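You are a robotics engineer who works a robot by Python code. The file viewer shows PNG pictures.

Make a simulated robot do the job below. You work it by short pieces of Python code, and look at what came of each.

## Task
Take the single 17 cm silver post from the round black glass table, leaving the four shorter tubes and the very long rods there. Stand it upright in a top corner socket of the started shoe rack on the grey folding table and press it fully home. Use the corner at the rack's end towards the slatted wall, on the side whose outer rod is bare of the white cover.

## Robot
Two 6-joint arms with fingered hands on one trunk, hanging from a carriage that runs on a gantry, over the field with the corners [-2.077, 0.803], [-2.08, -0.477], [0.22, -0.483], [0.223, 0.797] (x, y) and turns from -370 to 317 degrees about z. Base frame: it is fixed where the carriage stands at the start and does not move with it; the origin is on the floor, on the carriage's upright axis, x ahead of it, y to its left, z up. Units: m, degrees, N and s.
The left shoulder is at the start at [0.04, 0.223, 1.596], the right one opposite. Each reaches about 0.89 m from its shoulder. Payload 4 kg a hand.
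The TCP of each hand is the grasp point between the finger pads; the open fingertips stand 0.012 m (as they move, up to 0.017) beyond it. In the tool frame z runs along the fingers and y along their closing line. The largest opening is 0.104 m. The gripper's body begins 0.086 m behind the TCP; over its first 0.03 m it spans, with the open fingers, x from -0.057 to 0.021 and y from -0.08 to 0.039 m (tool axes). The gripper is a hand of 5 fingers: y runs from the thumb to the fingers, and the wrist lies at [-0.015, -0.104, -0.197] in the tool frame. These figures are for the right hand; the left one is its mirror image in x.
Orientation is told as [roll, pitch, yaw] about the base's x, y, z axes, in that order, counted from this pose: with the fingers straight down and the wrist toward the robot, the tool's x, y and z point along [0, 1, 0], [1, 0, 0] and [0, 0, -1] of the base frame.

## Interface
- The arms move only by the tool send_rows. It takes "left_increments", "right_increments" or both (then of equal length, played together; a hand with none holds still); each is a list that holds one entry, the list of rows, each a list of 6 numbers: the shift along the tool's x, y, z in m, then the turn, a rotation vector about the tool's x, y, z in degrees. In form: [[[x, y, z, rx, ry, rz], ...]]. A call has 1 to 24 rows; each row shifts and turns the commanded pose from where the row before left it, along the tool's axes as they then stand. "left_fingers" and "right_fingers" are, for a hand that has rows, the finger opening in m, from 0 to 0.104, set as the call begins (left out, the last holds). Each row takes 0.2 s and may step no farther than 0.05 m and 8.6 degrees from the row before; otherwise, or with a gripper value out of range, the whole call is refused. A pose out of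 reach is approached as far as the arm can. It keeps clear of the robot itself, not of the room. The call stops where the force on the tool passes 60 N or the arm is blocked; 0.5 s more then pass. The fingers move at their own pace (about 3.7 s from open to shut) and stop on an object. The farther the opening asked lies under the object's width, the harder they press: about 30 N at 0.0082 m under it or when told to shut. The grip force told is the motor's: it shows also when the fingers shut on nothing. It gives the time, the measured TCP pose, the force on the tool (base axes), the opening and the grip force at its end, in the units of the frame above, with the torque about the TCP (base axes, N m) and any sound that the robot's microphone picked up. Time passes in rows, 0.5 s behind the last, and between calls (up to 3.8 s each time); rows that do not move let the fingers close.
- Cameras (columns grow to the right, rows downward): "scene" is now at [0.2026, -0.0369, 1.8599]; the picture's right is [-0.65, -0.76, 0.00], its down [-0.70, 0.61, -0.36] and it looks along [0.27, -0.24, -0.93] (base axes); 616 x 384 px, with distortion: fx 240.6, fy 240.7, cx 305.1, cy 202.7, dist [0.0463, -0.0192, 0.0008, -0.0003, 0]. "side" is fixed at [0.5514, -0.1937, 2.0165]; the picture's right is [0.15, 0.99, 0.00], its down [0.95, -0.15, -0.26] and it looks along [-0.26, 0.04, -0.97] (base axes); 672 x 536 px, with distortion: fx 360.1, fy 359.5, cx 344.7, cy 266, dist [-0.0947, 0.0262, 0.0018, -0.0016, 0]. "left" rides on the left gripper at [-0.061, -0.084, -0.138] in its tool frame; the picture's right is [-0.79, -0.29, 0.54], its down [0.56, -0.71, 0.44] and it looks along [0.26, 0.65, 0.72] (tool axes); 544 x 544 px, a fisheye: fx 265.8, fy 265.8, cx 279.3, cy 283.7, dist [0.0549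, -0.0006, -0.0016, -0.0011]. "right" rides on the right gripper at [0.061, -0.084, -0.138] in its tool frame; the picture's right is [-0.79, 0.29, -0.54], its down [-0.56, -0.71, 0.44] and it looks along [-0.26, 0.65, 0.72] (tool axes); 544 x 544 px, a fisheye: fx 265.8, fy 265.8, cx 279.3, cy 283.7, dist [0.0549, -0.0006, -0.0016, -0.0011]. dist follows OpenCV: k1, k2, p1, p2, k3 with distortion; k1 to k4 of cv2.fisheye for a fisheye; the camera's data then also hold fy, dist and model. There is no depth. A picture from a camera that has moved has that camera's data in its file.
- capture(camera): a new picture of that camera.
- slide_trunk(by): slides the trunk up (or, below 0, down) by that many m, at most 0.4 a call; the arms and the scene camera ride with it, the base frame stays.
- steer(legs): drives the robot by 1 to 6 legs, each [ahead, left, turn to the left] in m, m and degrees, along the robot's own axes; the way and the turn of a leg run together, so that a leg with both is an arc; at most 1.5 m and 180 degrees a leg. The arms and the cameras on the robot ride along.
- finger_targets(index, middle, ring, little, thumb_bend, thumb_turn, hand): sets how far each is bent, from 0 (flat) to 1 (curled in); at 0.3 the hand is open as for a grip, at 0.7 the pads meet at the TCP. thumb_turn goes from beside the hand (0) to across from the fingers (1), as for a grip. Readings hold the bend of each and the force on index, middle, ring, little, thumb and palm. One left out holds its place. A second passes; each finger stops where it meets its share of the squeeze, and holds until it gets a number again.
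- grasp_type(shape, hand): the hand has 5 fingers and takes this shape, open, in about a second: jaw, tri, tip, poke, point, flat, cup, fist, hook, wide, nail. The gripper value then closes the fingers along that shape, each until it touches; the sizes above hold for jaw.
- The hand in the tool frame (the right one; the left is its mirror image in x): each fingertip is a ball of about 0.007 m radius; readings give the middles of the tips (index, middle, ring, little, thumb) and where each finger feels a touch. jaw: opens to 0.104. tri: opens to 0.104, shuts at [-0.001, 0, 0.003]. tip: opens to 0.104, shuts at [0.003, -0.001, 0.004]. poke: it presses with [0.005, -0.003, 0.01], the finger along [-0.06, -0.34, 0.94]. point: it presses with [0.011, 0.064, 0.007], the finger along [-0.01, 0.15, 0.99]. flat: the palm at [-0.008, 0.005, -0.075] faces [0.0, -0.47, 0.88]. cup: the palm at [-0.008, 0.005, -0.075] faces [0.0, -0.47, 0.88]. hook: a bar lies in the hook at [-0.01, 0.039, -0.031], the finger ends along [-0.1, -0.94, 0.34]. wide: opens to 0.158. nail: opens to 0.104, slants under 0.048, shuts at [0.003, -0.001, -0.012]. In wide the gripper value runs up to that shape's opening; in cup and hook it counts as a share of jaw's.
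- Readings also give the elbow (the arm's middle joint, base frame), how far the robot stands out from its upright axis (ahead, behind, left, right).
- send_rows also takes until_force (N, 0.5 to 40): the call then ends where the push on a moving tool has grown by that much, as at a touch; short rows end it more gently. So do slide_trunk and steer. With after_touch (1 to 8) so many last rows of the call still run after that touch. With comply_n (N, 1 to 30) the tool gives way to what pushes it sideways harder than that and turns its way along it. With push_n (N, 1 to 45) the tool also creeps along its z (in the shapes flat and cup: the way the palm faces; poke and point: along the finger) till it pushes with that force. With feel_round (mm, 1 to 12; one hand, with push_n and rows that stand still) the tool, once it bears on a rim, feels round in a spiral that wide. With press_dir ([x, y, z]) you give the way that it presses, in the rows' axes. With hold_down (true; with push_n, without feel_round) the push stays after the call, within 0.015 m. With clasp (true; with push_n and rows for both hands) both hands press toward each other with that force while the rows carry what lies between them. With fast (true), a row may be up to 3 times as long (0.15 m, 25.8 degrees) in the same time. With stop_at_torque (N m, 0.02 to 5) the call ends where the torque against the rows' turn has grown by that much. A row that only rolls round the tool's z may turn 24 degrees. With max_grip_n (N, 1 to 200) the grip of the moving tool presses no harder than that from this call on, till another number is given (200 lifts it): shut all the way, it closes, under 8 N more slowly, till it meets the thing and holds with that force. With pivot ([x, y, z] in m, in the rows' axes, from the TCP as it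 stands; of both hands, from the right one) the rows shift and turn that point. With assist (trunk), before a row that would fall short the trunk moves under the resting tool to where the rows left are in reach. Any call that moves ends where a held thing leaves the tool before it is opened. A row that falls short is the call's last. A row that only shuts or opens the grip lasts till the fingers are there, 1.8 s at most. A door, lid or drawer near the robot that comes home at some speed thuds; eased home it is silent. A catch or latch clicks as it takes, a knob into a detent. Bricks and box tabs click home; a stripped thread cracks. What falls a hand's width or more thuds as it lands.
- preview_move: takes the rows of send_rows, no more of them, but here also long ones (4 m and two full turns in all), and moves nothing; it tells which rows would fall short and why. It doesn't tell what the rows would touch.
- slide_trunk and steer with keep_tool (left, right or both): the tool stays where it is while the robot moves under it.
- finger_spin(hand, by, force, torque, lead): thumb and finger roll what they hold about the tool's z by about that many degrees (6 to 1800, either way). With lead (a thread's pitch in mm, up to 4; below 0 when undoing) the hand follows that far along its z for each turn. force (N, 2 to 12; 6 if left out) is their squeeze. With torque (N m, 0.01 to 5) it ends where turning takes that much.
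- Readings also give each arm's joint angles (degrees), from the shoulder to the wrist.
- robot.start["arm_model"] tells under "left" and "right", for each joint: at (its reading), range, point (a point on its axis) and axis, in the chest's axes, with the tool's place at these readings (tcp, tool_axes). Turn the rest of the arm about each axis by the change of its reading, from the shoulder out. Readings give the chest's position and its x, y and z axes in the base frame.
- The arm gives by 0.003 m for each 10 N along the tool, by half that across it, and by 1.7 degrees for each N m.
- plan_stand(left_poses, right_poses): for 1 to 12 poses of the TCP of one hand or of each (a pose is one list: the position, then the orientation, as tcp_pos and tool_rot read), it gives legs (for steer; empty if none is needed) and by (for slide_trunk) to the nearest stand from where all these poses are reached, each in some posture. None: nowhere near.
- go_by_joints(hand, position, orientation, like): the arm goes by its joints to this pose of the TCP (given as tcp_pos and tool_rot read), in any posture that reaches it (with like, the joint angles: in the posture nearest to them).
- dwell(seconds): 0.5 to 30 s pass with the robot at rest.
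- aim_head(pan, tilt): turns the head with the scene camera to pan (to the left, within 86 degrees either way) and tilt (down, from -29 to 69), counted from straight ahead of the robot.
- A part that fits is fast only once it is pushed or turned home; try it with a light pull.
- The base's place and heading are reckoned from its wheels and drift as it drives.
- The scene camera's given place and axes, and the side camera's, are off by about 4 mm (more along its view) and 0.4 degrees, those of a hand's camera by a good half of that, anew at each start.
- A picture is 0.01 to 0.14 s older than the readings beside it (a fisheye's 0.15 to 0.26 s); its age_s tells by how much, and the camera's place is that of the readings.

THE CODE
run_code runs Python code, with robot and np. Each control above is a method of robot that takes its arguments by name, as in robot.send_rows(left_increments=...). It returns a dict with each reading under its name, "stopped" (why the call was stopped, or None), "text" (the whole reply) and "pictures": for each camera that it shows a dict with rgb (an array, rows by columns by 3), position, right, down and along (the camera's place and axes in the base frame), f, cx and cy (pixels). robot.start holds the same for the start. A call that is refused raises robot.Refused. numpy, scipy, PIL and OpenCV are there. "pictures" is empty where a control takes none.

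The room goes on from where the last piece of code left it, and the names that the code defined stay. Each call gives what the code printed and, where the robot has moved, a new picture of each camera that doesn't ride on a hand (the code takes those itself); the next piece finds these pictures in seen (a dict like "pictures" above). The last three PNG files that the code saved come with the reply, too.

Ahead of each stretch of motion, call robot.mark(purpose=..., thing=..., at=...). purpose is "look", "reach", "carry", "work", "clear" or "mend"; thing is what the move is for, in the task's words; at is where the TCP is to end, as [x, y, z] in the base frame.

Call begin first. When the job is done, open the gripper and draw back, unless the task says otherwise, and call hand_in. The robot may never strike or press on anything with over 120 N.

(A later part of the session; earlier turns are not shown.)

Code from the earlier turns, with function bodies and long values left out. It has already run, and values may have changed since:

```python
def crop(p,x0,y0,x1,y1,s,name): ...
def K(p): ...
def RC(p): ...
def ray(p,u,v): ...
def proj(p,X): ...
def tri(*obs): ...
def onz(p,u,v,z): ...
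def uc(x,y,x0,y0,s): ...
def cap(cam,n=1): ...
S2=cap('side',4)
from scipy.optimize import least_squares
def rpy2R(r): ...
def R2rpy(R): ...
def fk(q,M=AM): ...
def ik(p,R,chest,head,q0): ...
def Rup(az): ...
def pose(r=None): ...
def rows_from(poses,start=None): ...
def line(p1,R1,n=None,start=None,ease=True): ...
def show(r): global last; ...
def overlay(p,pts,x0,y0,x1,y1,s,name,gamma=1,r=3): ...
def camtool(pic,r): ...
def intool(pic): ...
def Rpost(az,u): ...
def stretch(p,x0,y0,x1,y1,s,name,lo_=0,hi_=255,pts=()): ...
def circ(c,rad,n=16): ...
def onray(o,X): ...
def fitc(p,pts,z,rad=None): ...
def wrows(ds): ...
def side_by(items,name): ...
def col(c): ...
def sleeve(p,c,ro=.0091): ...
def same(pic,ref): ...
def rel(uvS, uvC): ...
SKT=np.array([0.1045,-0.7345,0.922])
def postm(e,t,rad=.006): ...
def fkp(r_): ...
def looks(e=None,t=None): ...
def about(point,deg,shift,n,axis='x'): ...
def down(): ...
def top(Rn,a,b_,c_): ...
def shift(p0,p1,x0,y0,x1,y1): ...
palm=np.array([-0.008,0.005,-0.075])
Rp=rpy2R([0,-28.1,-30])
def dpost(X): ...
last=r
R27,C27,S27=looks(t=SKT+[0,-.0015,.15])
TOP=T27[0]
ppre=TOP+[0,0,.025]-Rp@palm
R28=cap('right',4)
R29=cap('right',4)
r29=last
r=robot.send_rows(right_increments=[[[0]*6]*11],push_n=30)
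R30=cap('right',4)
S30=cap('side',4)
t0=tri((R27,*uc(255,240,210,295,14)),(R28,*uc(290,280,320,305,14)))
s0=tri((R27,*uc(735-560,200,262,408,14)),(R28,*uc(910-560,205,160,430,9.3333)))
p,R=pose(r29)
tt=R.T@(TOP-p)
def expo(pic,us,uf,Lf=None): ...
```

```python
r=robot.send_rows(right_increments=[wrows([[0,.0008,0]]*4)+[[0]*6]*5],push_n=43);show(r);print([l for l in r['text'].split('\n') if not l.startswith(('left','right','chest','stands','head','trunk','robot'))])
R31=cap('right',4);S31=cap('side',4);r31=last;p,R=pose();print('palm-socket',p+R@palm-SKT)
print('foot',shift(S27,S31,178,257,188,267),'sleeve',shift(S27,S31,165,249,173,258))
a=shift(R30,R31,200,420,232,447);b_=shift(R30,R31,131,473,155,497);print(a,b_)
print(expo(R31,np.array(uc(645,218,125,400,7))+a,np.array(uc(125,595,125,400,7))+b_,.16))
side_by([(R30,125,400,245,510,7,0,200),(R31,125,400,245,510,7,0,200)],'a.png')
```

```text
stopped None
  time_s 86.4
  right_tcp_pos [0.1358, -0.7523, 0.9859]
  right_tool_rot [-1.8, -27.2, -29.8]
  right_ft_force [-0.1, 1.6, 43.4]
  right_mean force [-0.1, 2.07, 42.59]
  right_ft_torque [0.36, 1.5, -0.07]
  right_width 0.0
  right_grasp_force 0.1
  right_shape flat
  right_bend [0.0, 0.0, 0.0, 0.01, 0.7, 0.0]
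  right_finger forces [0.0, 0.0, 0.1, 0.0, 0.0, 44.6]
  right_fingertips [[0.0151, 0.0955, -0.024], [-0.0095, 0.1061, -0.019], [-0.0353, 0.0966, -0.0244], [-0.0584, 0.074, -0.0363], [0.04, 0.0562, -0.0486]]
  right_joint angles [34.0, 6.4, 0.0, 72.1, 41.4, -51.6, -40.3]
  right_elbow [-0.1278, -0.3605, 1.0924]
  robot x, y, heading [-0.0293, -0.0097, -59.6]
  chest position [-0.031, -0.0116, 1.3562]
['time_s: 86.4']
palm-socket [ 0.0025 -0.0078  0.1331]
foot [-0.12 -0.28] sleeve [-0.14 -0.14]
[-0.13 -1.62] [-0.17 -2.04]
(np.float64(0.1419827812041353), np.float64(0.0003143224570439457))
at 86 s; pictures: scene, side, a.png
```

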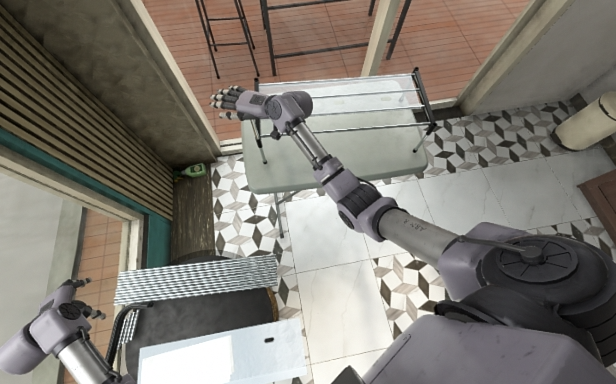

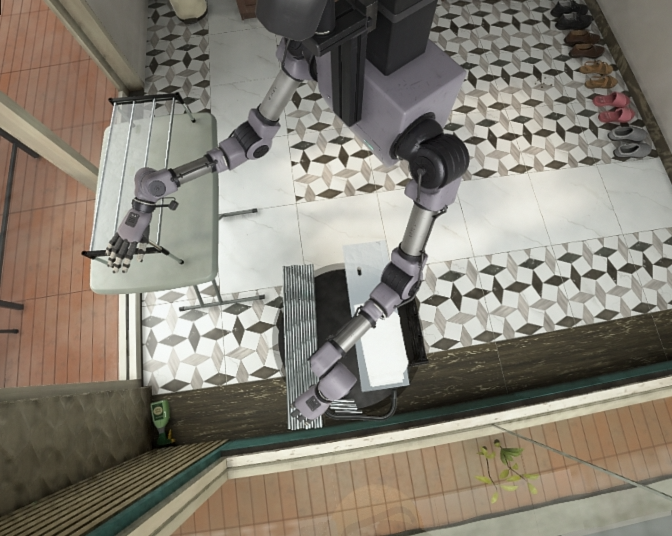

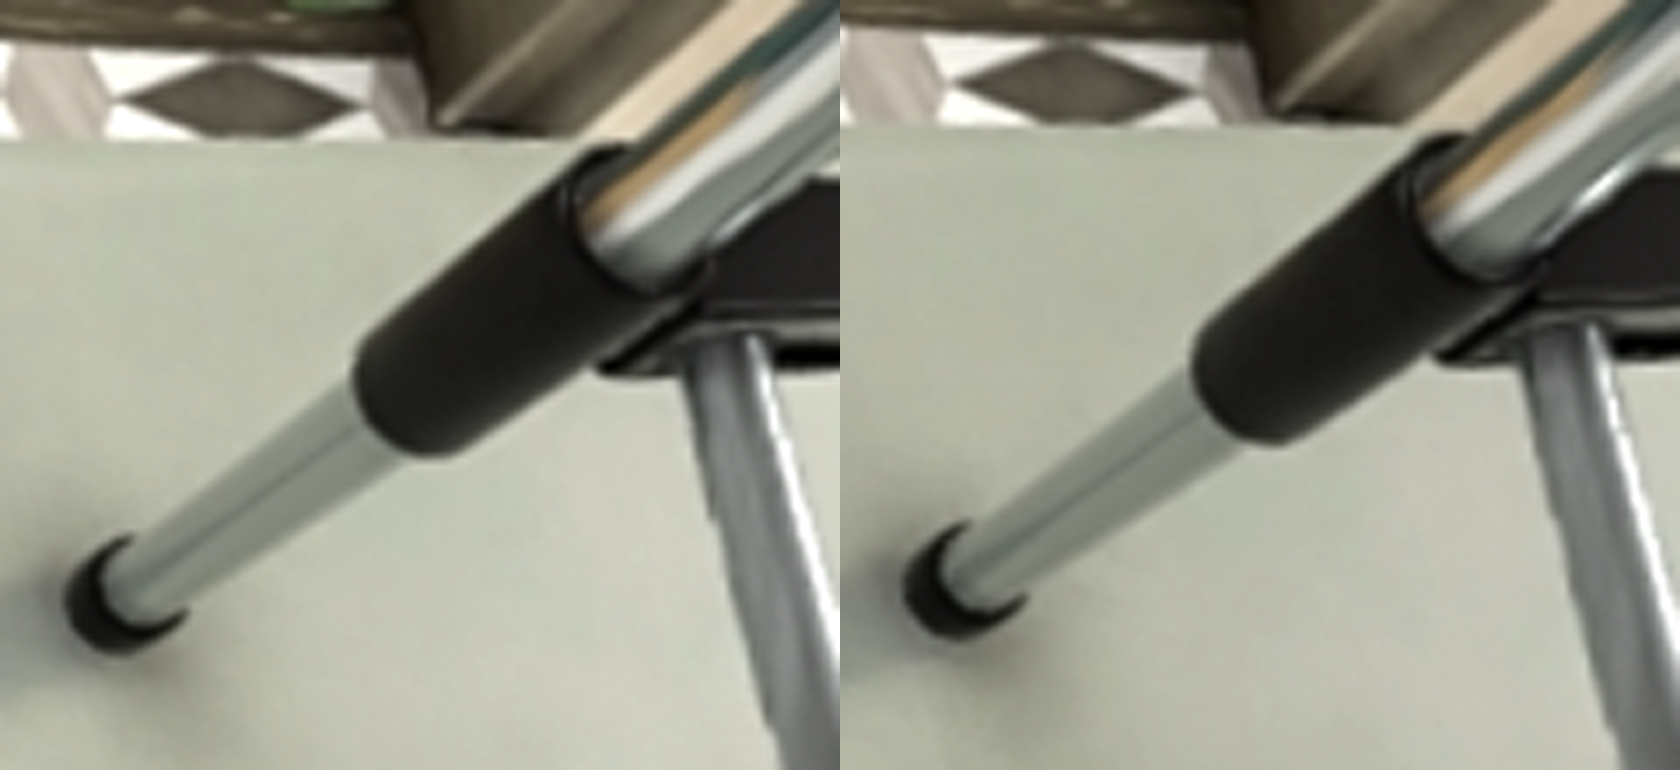

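```python
robot.mark(purpose='clear',thing='17 cm silver post',at=[0.08,-0.64,1.09])
W=[[0,-.0008,.004]]*4+[[0,0,.007],[0,0,.012],[-.001,.002,.018],[-.004,.008,.02],[-.008,.016,.018],[-.011,.021,.014],[-.012,.023,.009],[-.01,.02,.004],[-.007,.013,.001],[-.003,.006,0]]
rows=[[float(v) for v in np.r_[Rp.T@np.array(w),0,0,0]] for w in W]
pv=robot.preview_move(right_increments=[rows])['text'];print(pv)
if 'fall short' not in pv:
    show(robot.send_rows(right_increments=[rows]))
    R32,C32,S32=looks(t=SKT+[0,-.003,.145]);crop(R32,0,0,544,544,2,'b.png')
```

```text
every row is in reach
right fingertips at the last pose, as now bent (base frame): [[0.15, -0.66, 1.144], [0.147, -0.687, 1.144], [0.126, -0.704, 1.144], [0.091, -0.712, 1.144], [0.123, -0.616, 1.147]]
stopped None
  time_s 89.6
  right_tcp_pos [0.0786, -0.6367, 1.0762]
  right_tool_rot [0.0, -28.1, -30.2]
  right_ft_force [0.4, 0.2, -0.5]
  right_ft_torque [0.0, 0.02, 0.04]
  right_width 0.0
  right_grasp_force 0.1
  right_shape flat
  right_bend [0.0, 0.0, 0.0, 0.01, 0.7, 0.0]
  right_finger forces [0.0, 0.0, 0.0, 0.1, 0.0, 0.0]
  right_fingertips [[0.0151, 0.0955, -0.024], [-0.0095, 0.1061, -0.019], [-0.0353, 0.0966, -0.0244], [-0.0584, 0.074, -0.0363], [0.04, 0.0562, -0.0486]]
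  right_joint angles [17.5, 10.8, 0.0, 113.6, 37.0, -69.3, -19.4]
  right_elbow [-0.1937, -0.3008, 1.0426]
  robot x, y, heading [-0.0293, -0.0097, -59.6]
  chest position [-0.0327, -0.0084, 1.3558]
at 90 s; pictures: scene, side, a.png, b.png
```

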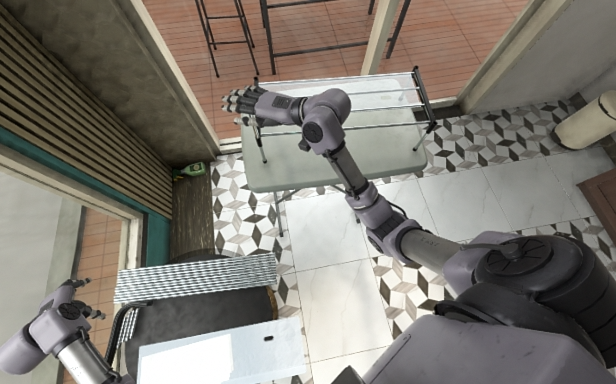

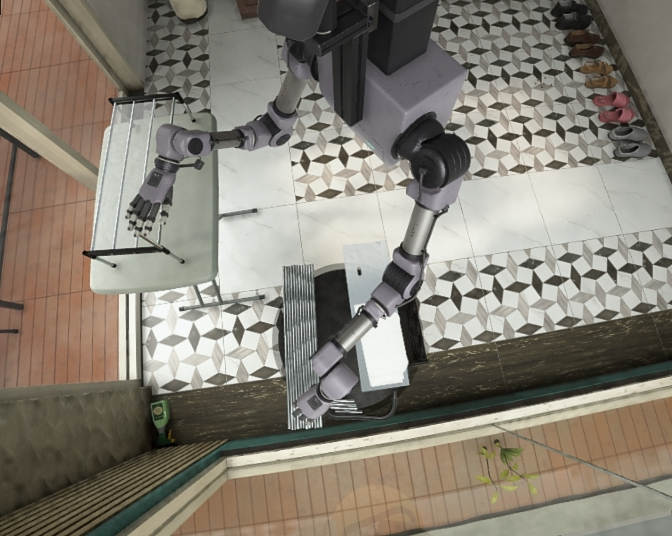

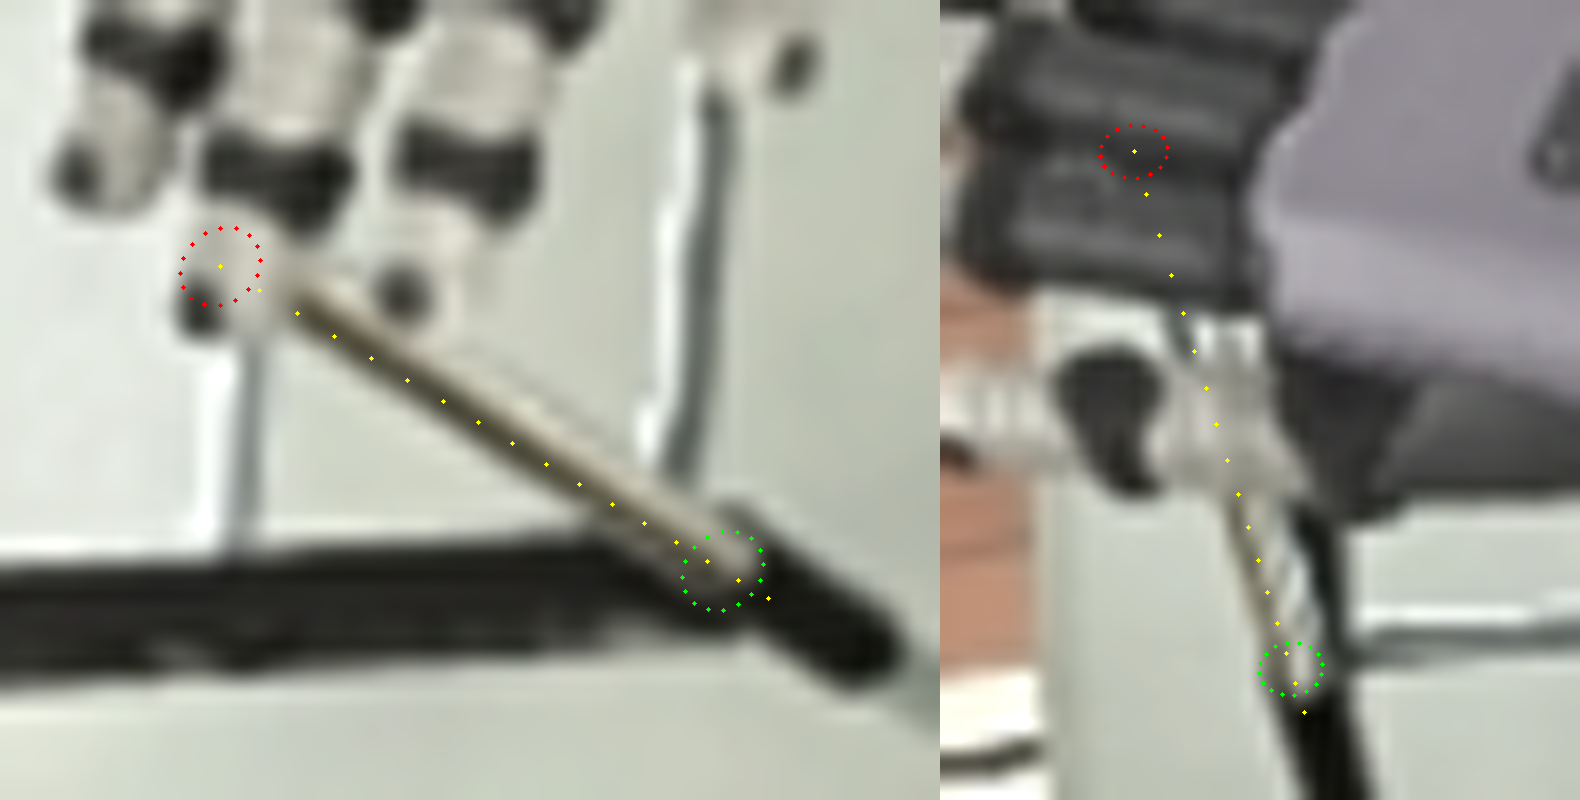

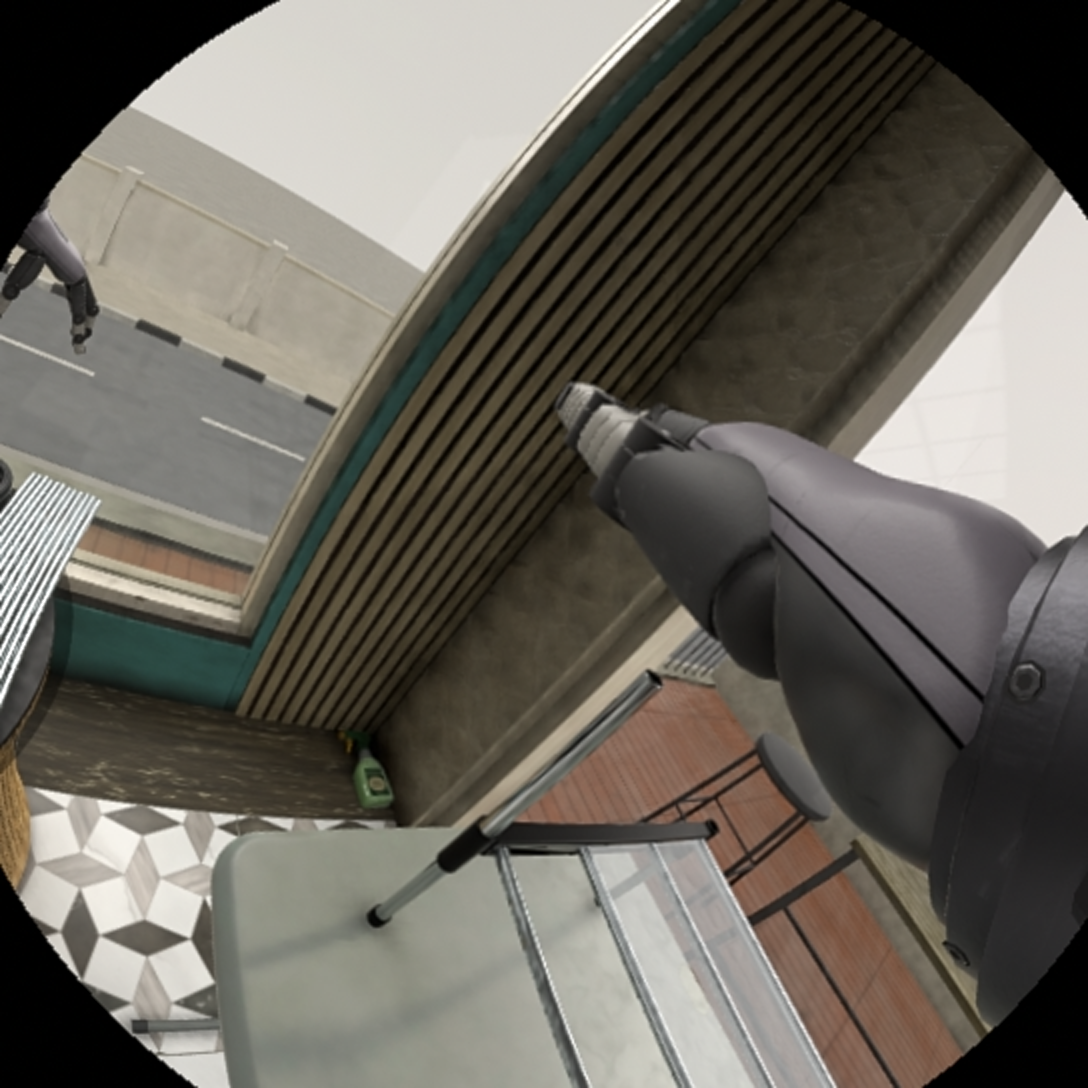

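```python
sN=SKT+[-0.003,-0.001,0]
def onaxis(pic,uv,base):
    o,d_=ray(pic,*uv);s=((base-o)[:2]@d_[:2])/(d_[:2]@d_[:2]);return o+d_*s
tN=onaxis(R32,uc(654,678,0,0,2),sN);bN=onaxis(R32,uc(488,828,0,0,2),sN);fN=onaxis(R32,uc(378,917,0,0,2),sN);print(tN,bN,fN,tN-bN)
mk=[(circ(tN,.006),(255,0,0)),(circ(bN,.0072),(0,255,0))]
side_by([(R32,310,322,345,357,20,0,200,mk),(R32,215,400,260,445,700/45,0,200,mk)],'a.png')
side_by([(S2,75,85,225,300,4,0,255),(S32,75,85,225,300,4,0,255)],'b.png')
side_by([(S2,270,235,435,440,4,0,255),(S32,270,235,435,440,4,0,255)],'c.png')
p,R=pose();print('nearest fingertip to post top',min(np.linalg.norm(p+R@np.array(t)-tN) for t in last['right_fingertips']))
```

```text
[ 0.103  -0.7347  1.0666] [ 0.1025 -0.735   0.9199] [ 0.102  -0.7353  0.7567] [0.0005 0.0003 0.1467]
nearest fingertip to post top 0.08085579565869477
at 90 s; pictures: a.png, b.png, c.png
```

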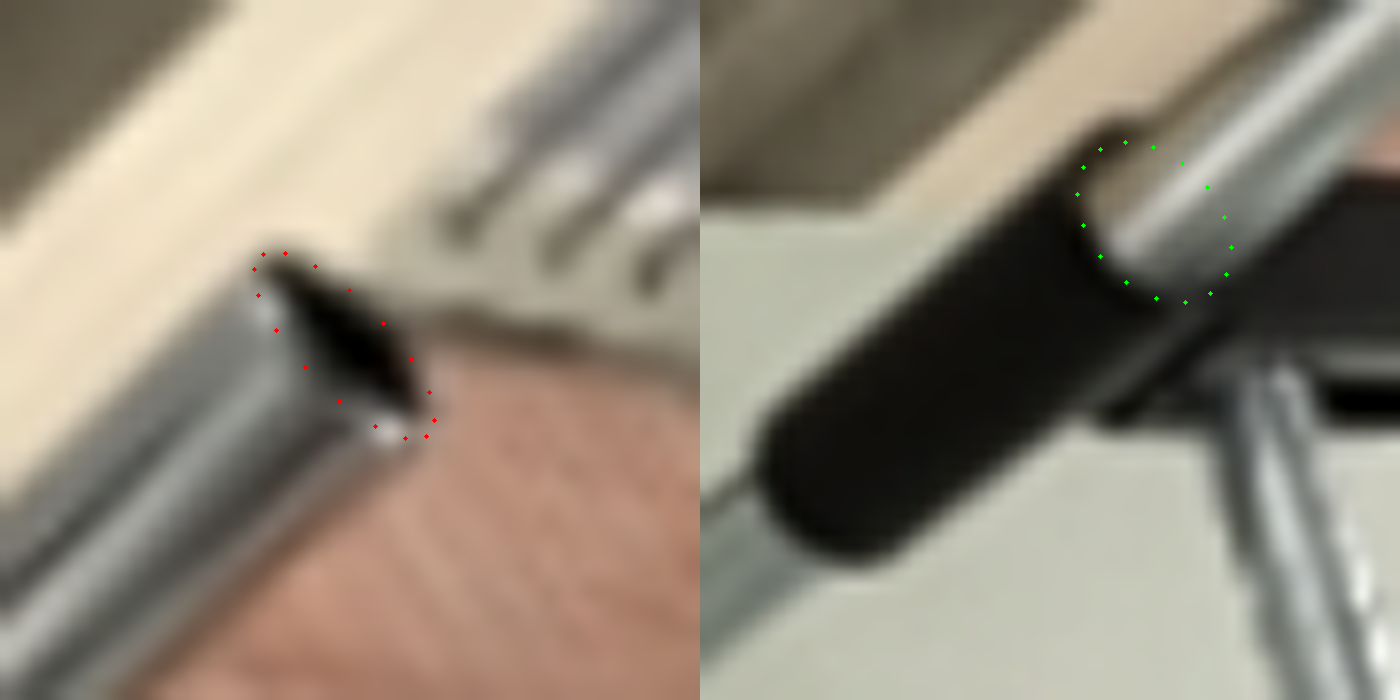

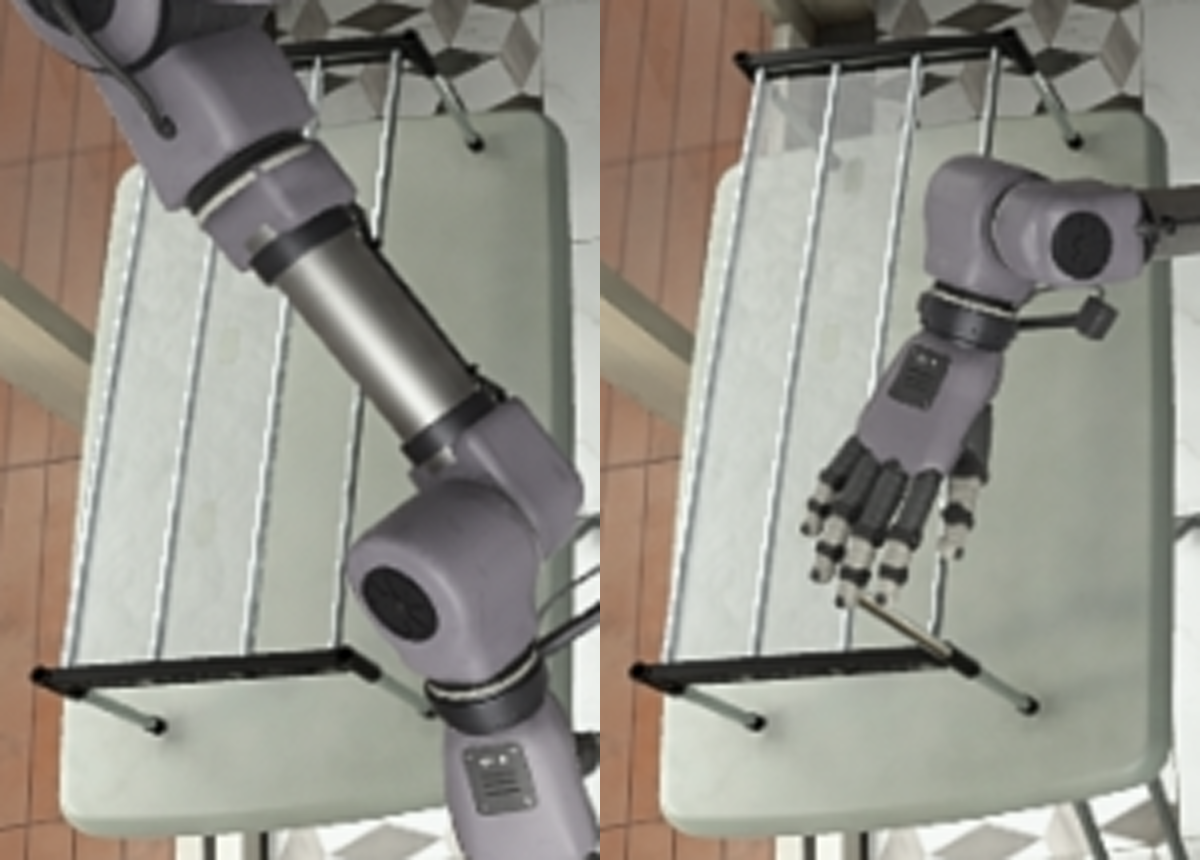

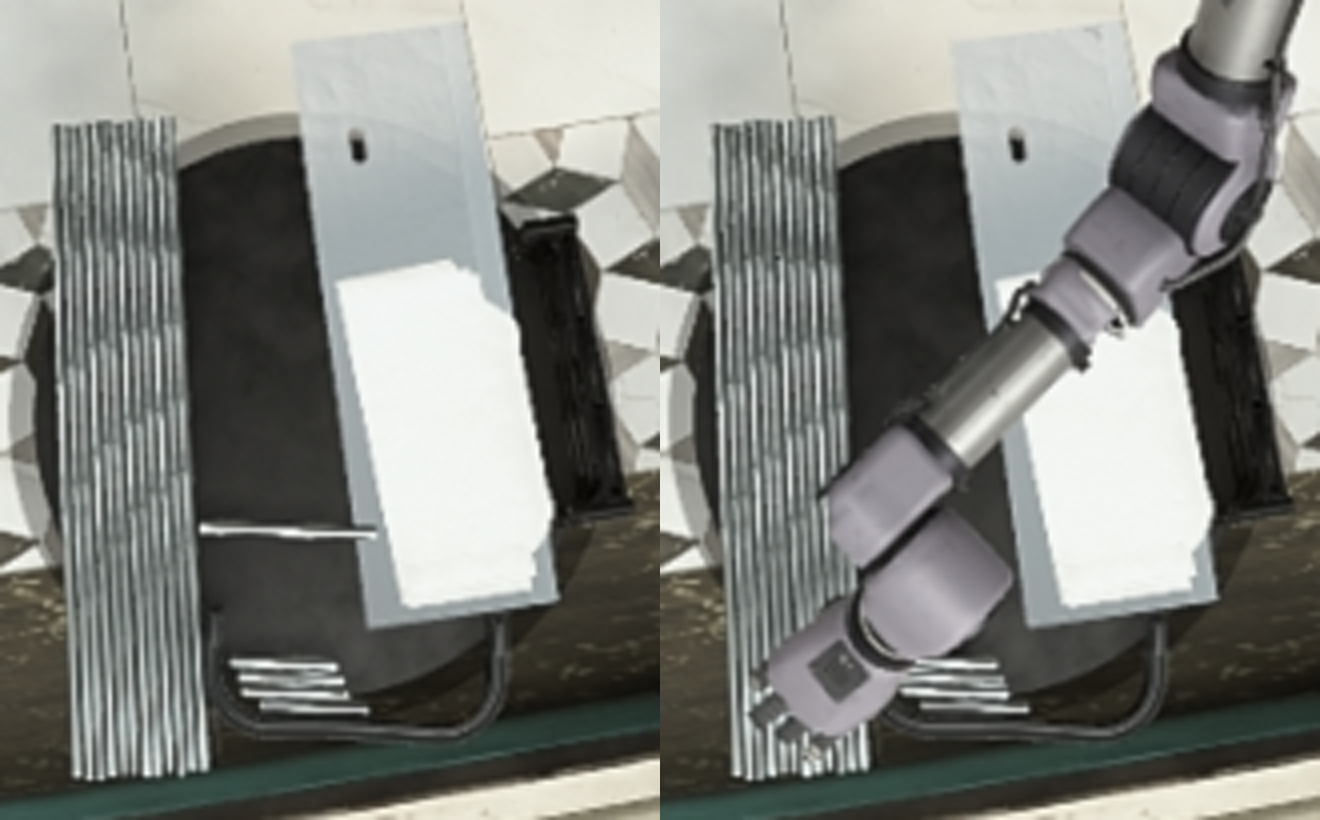

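Request:
hand_in()

```text
Handed in.
```

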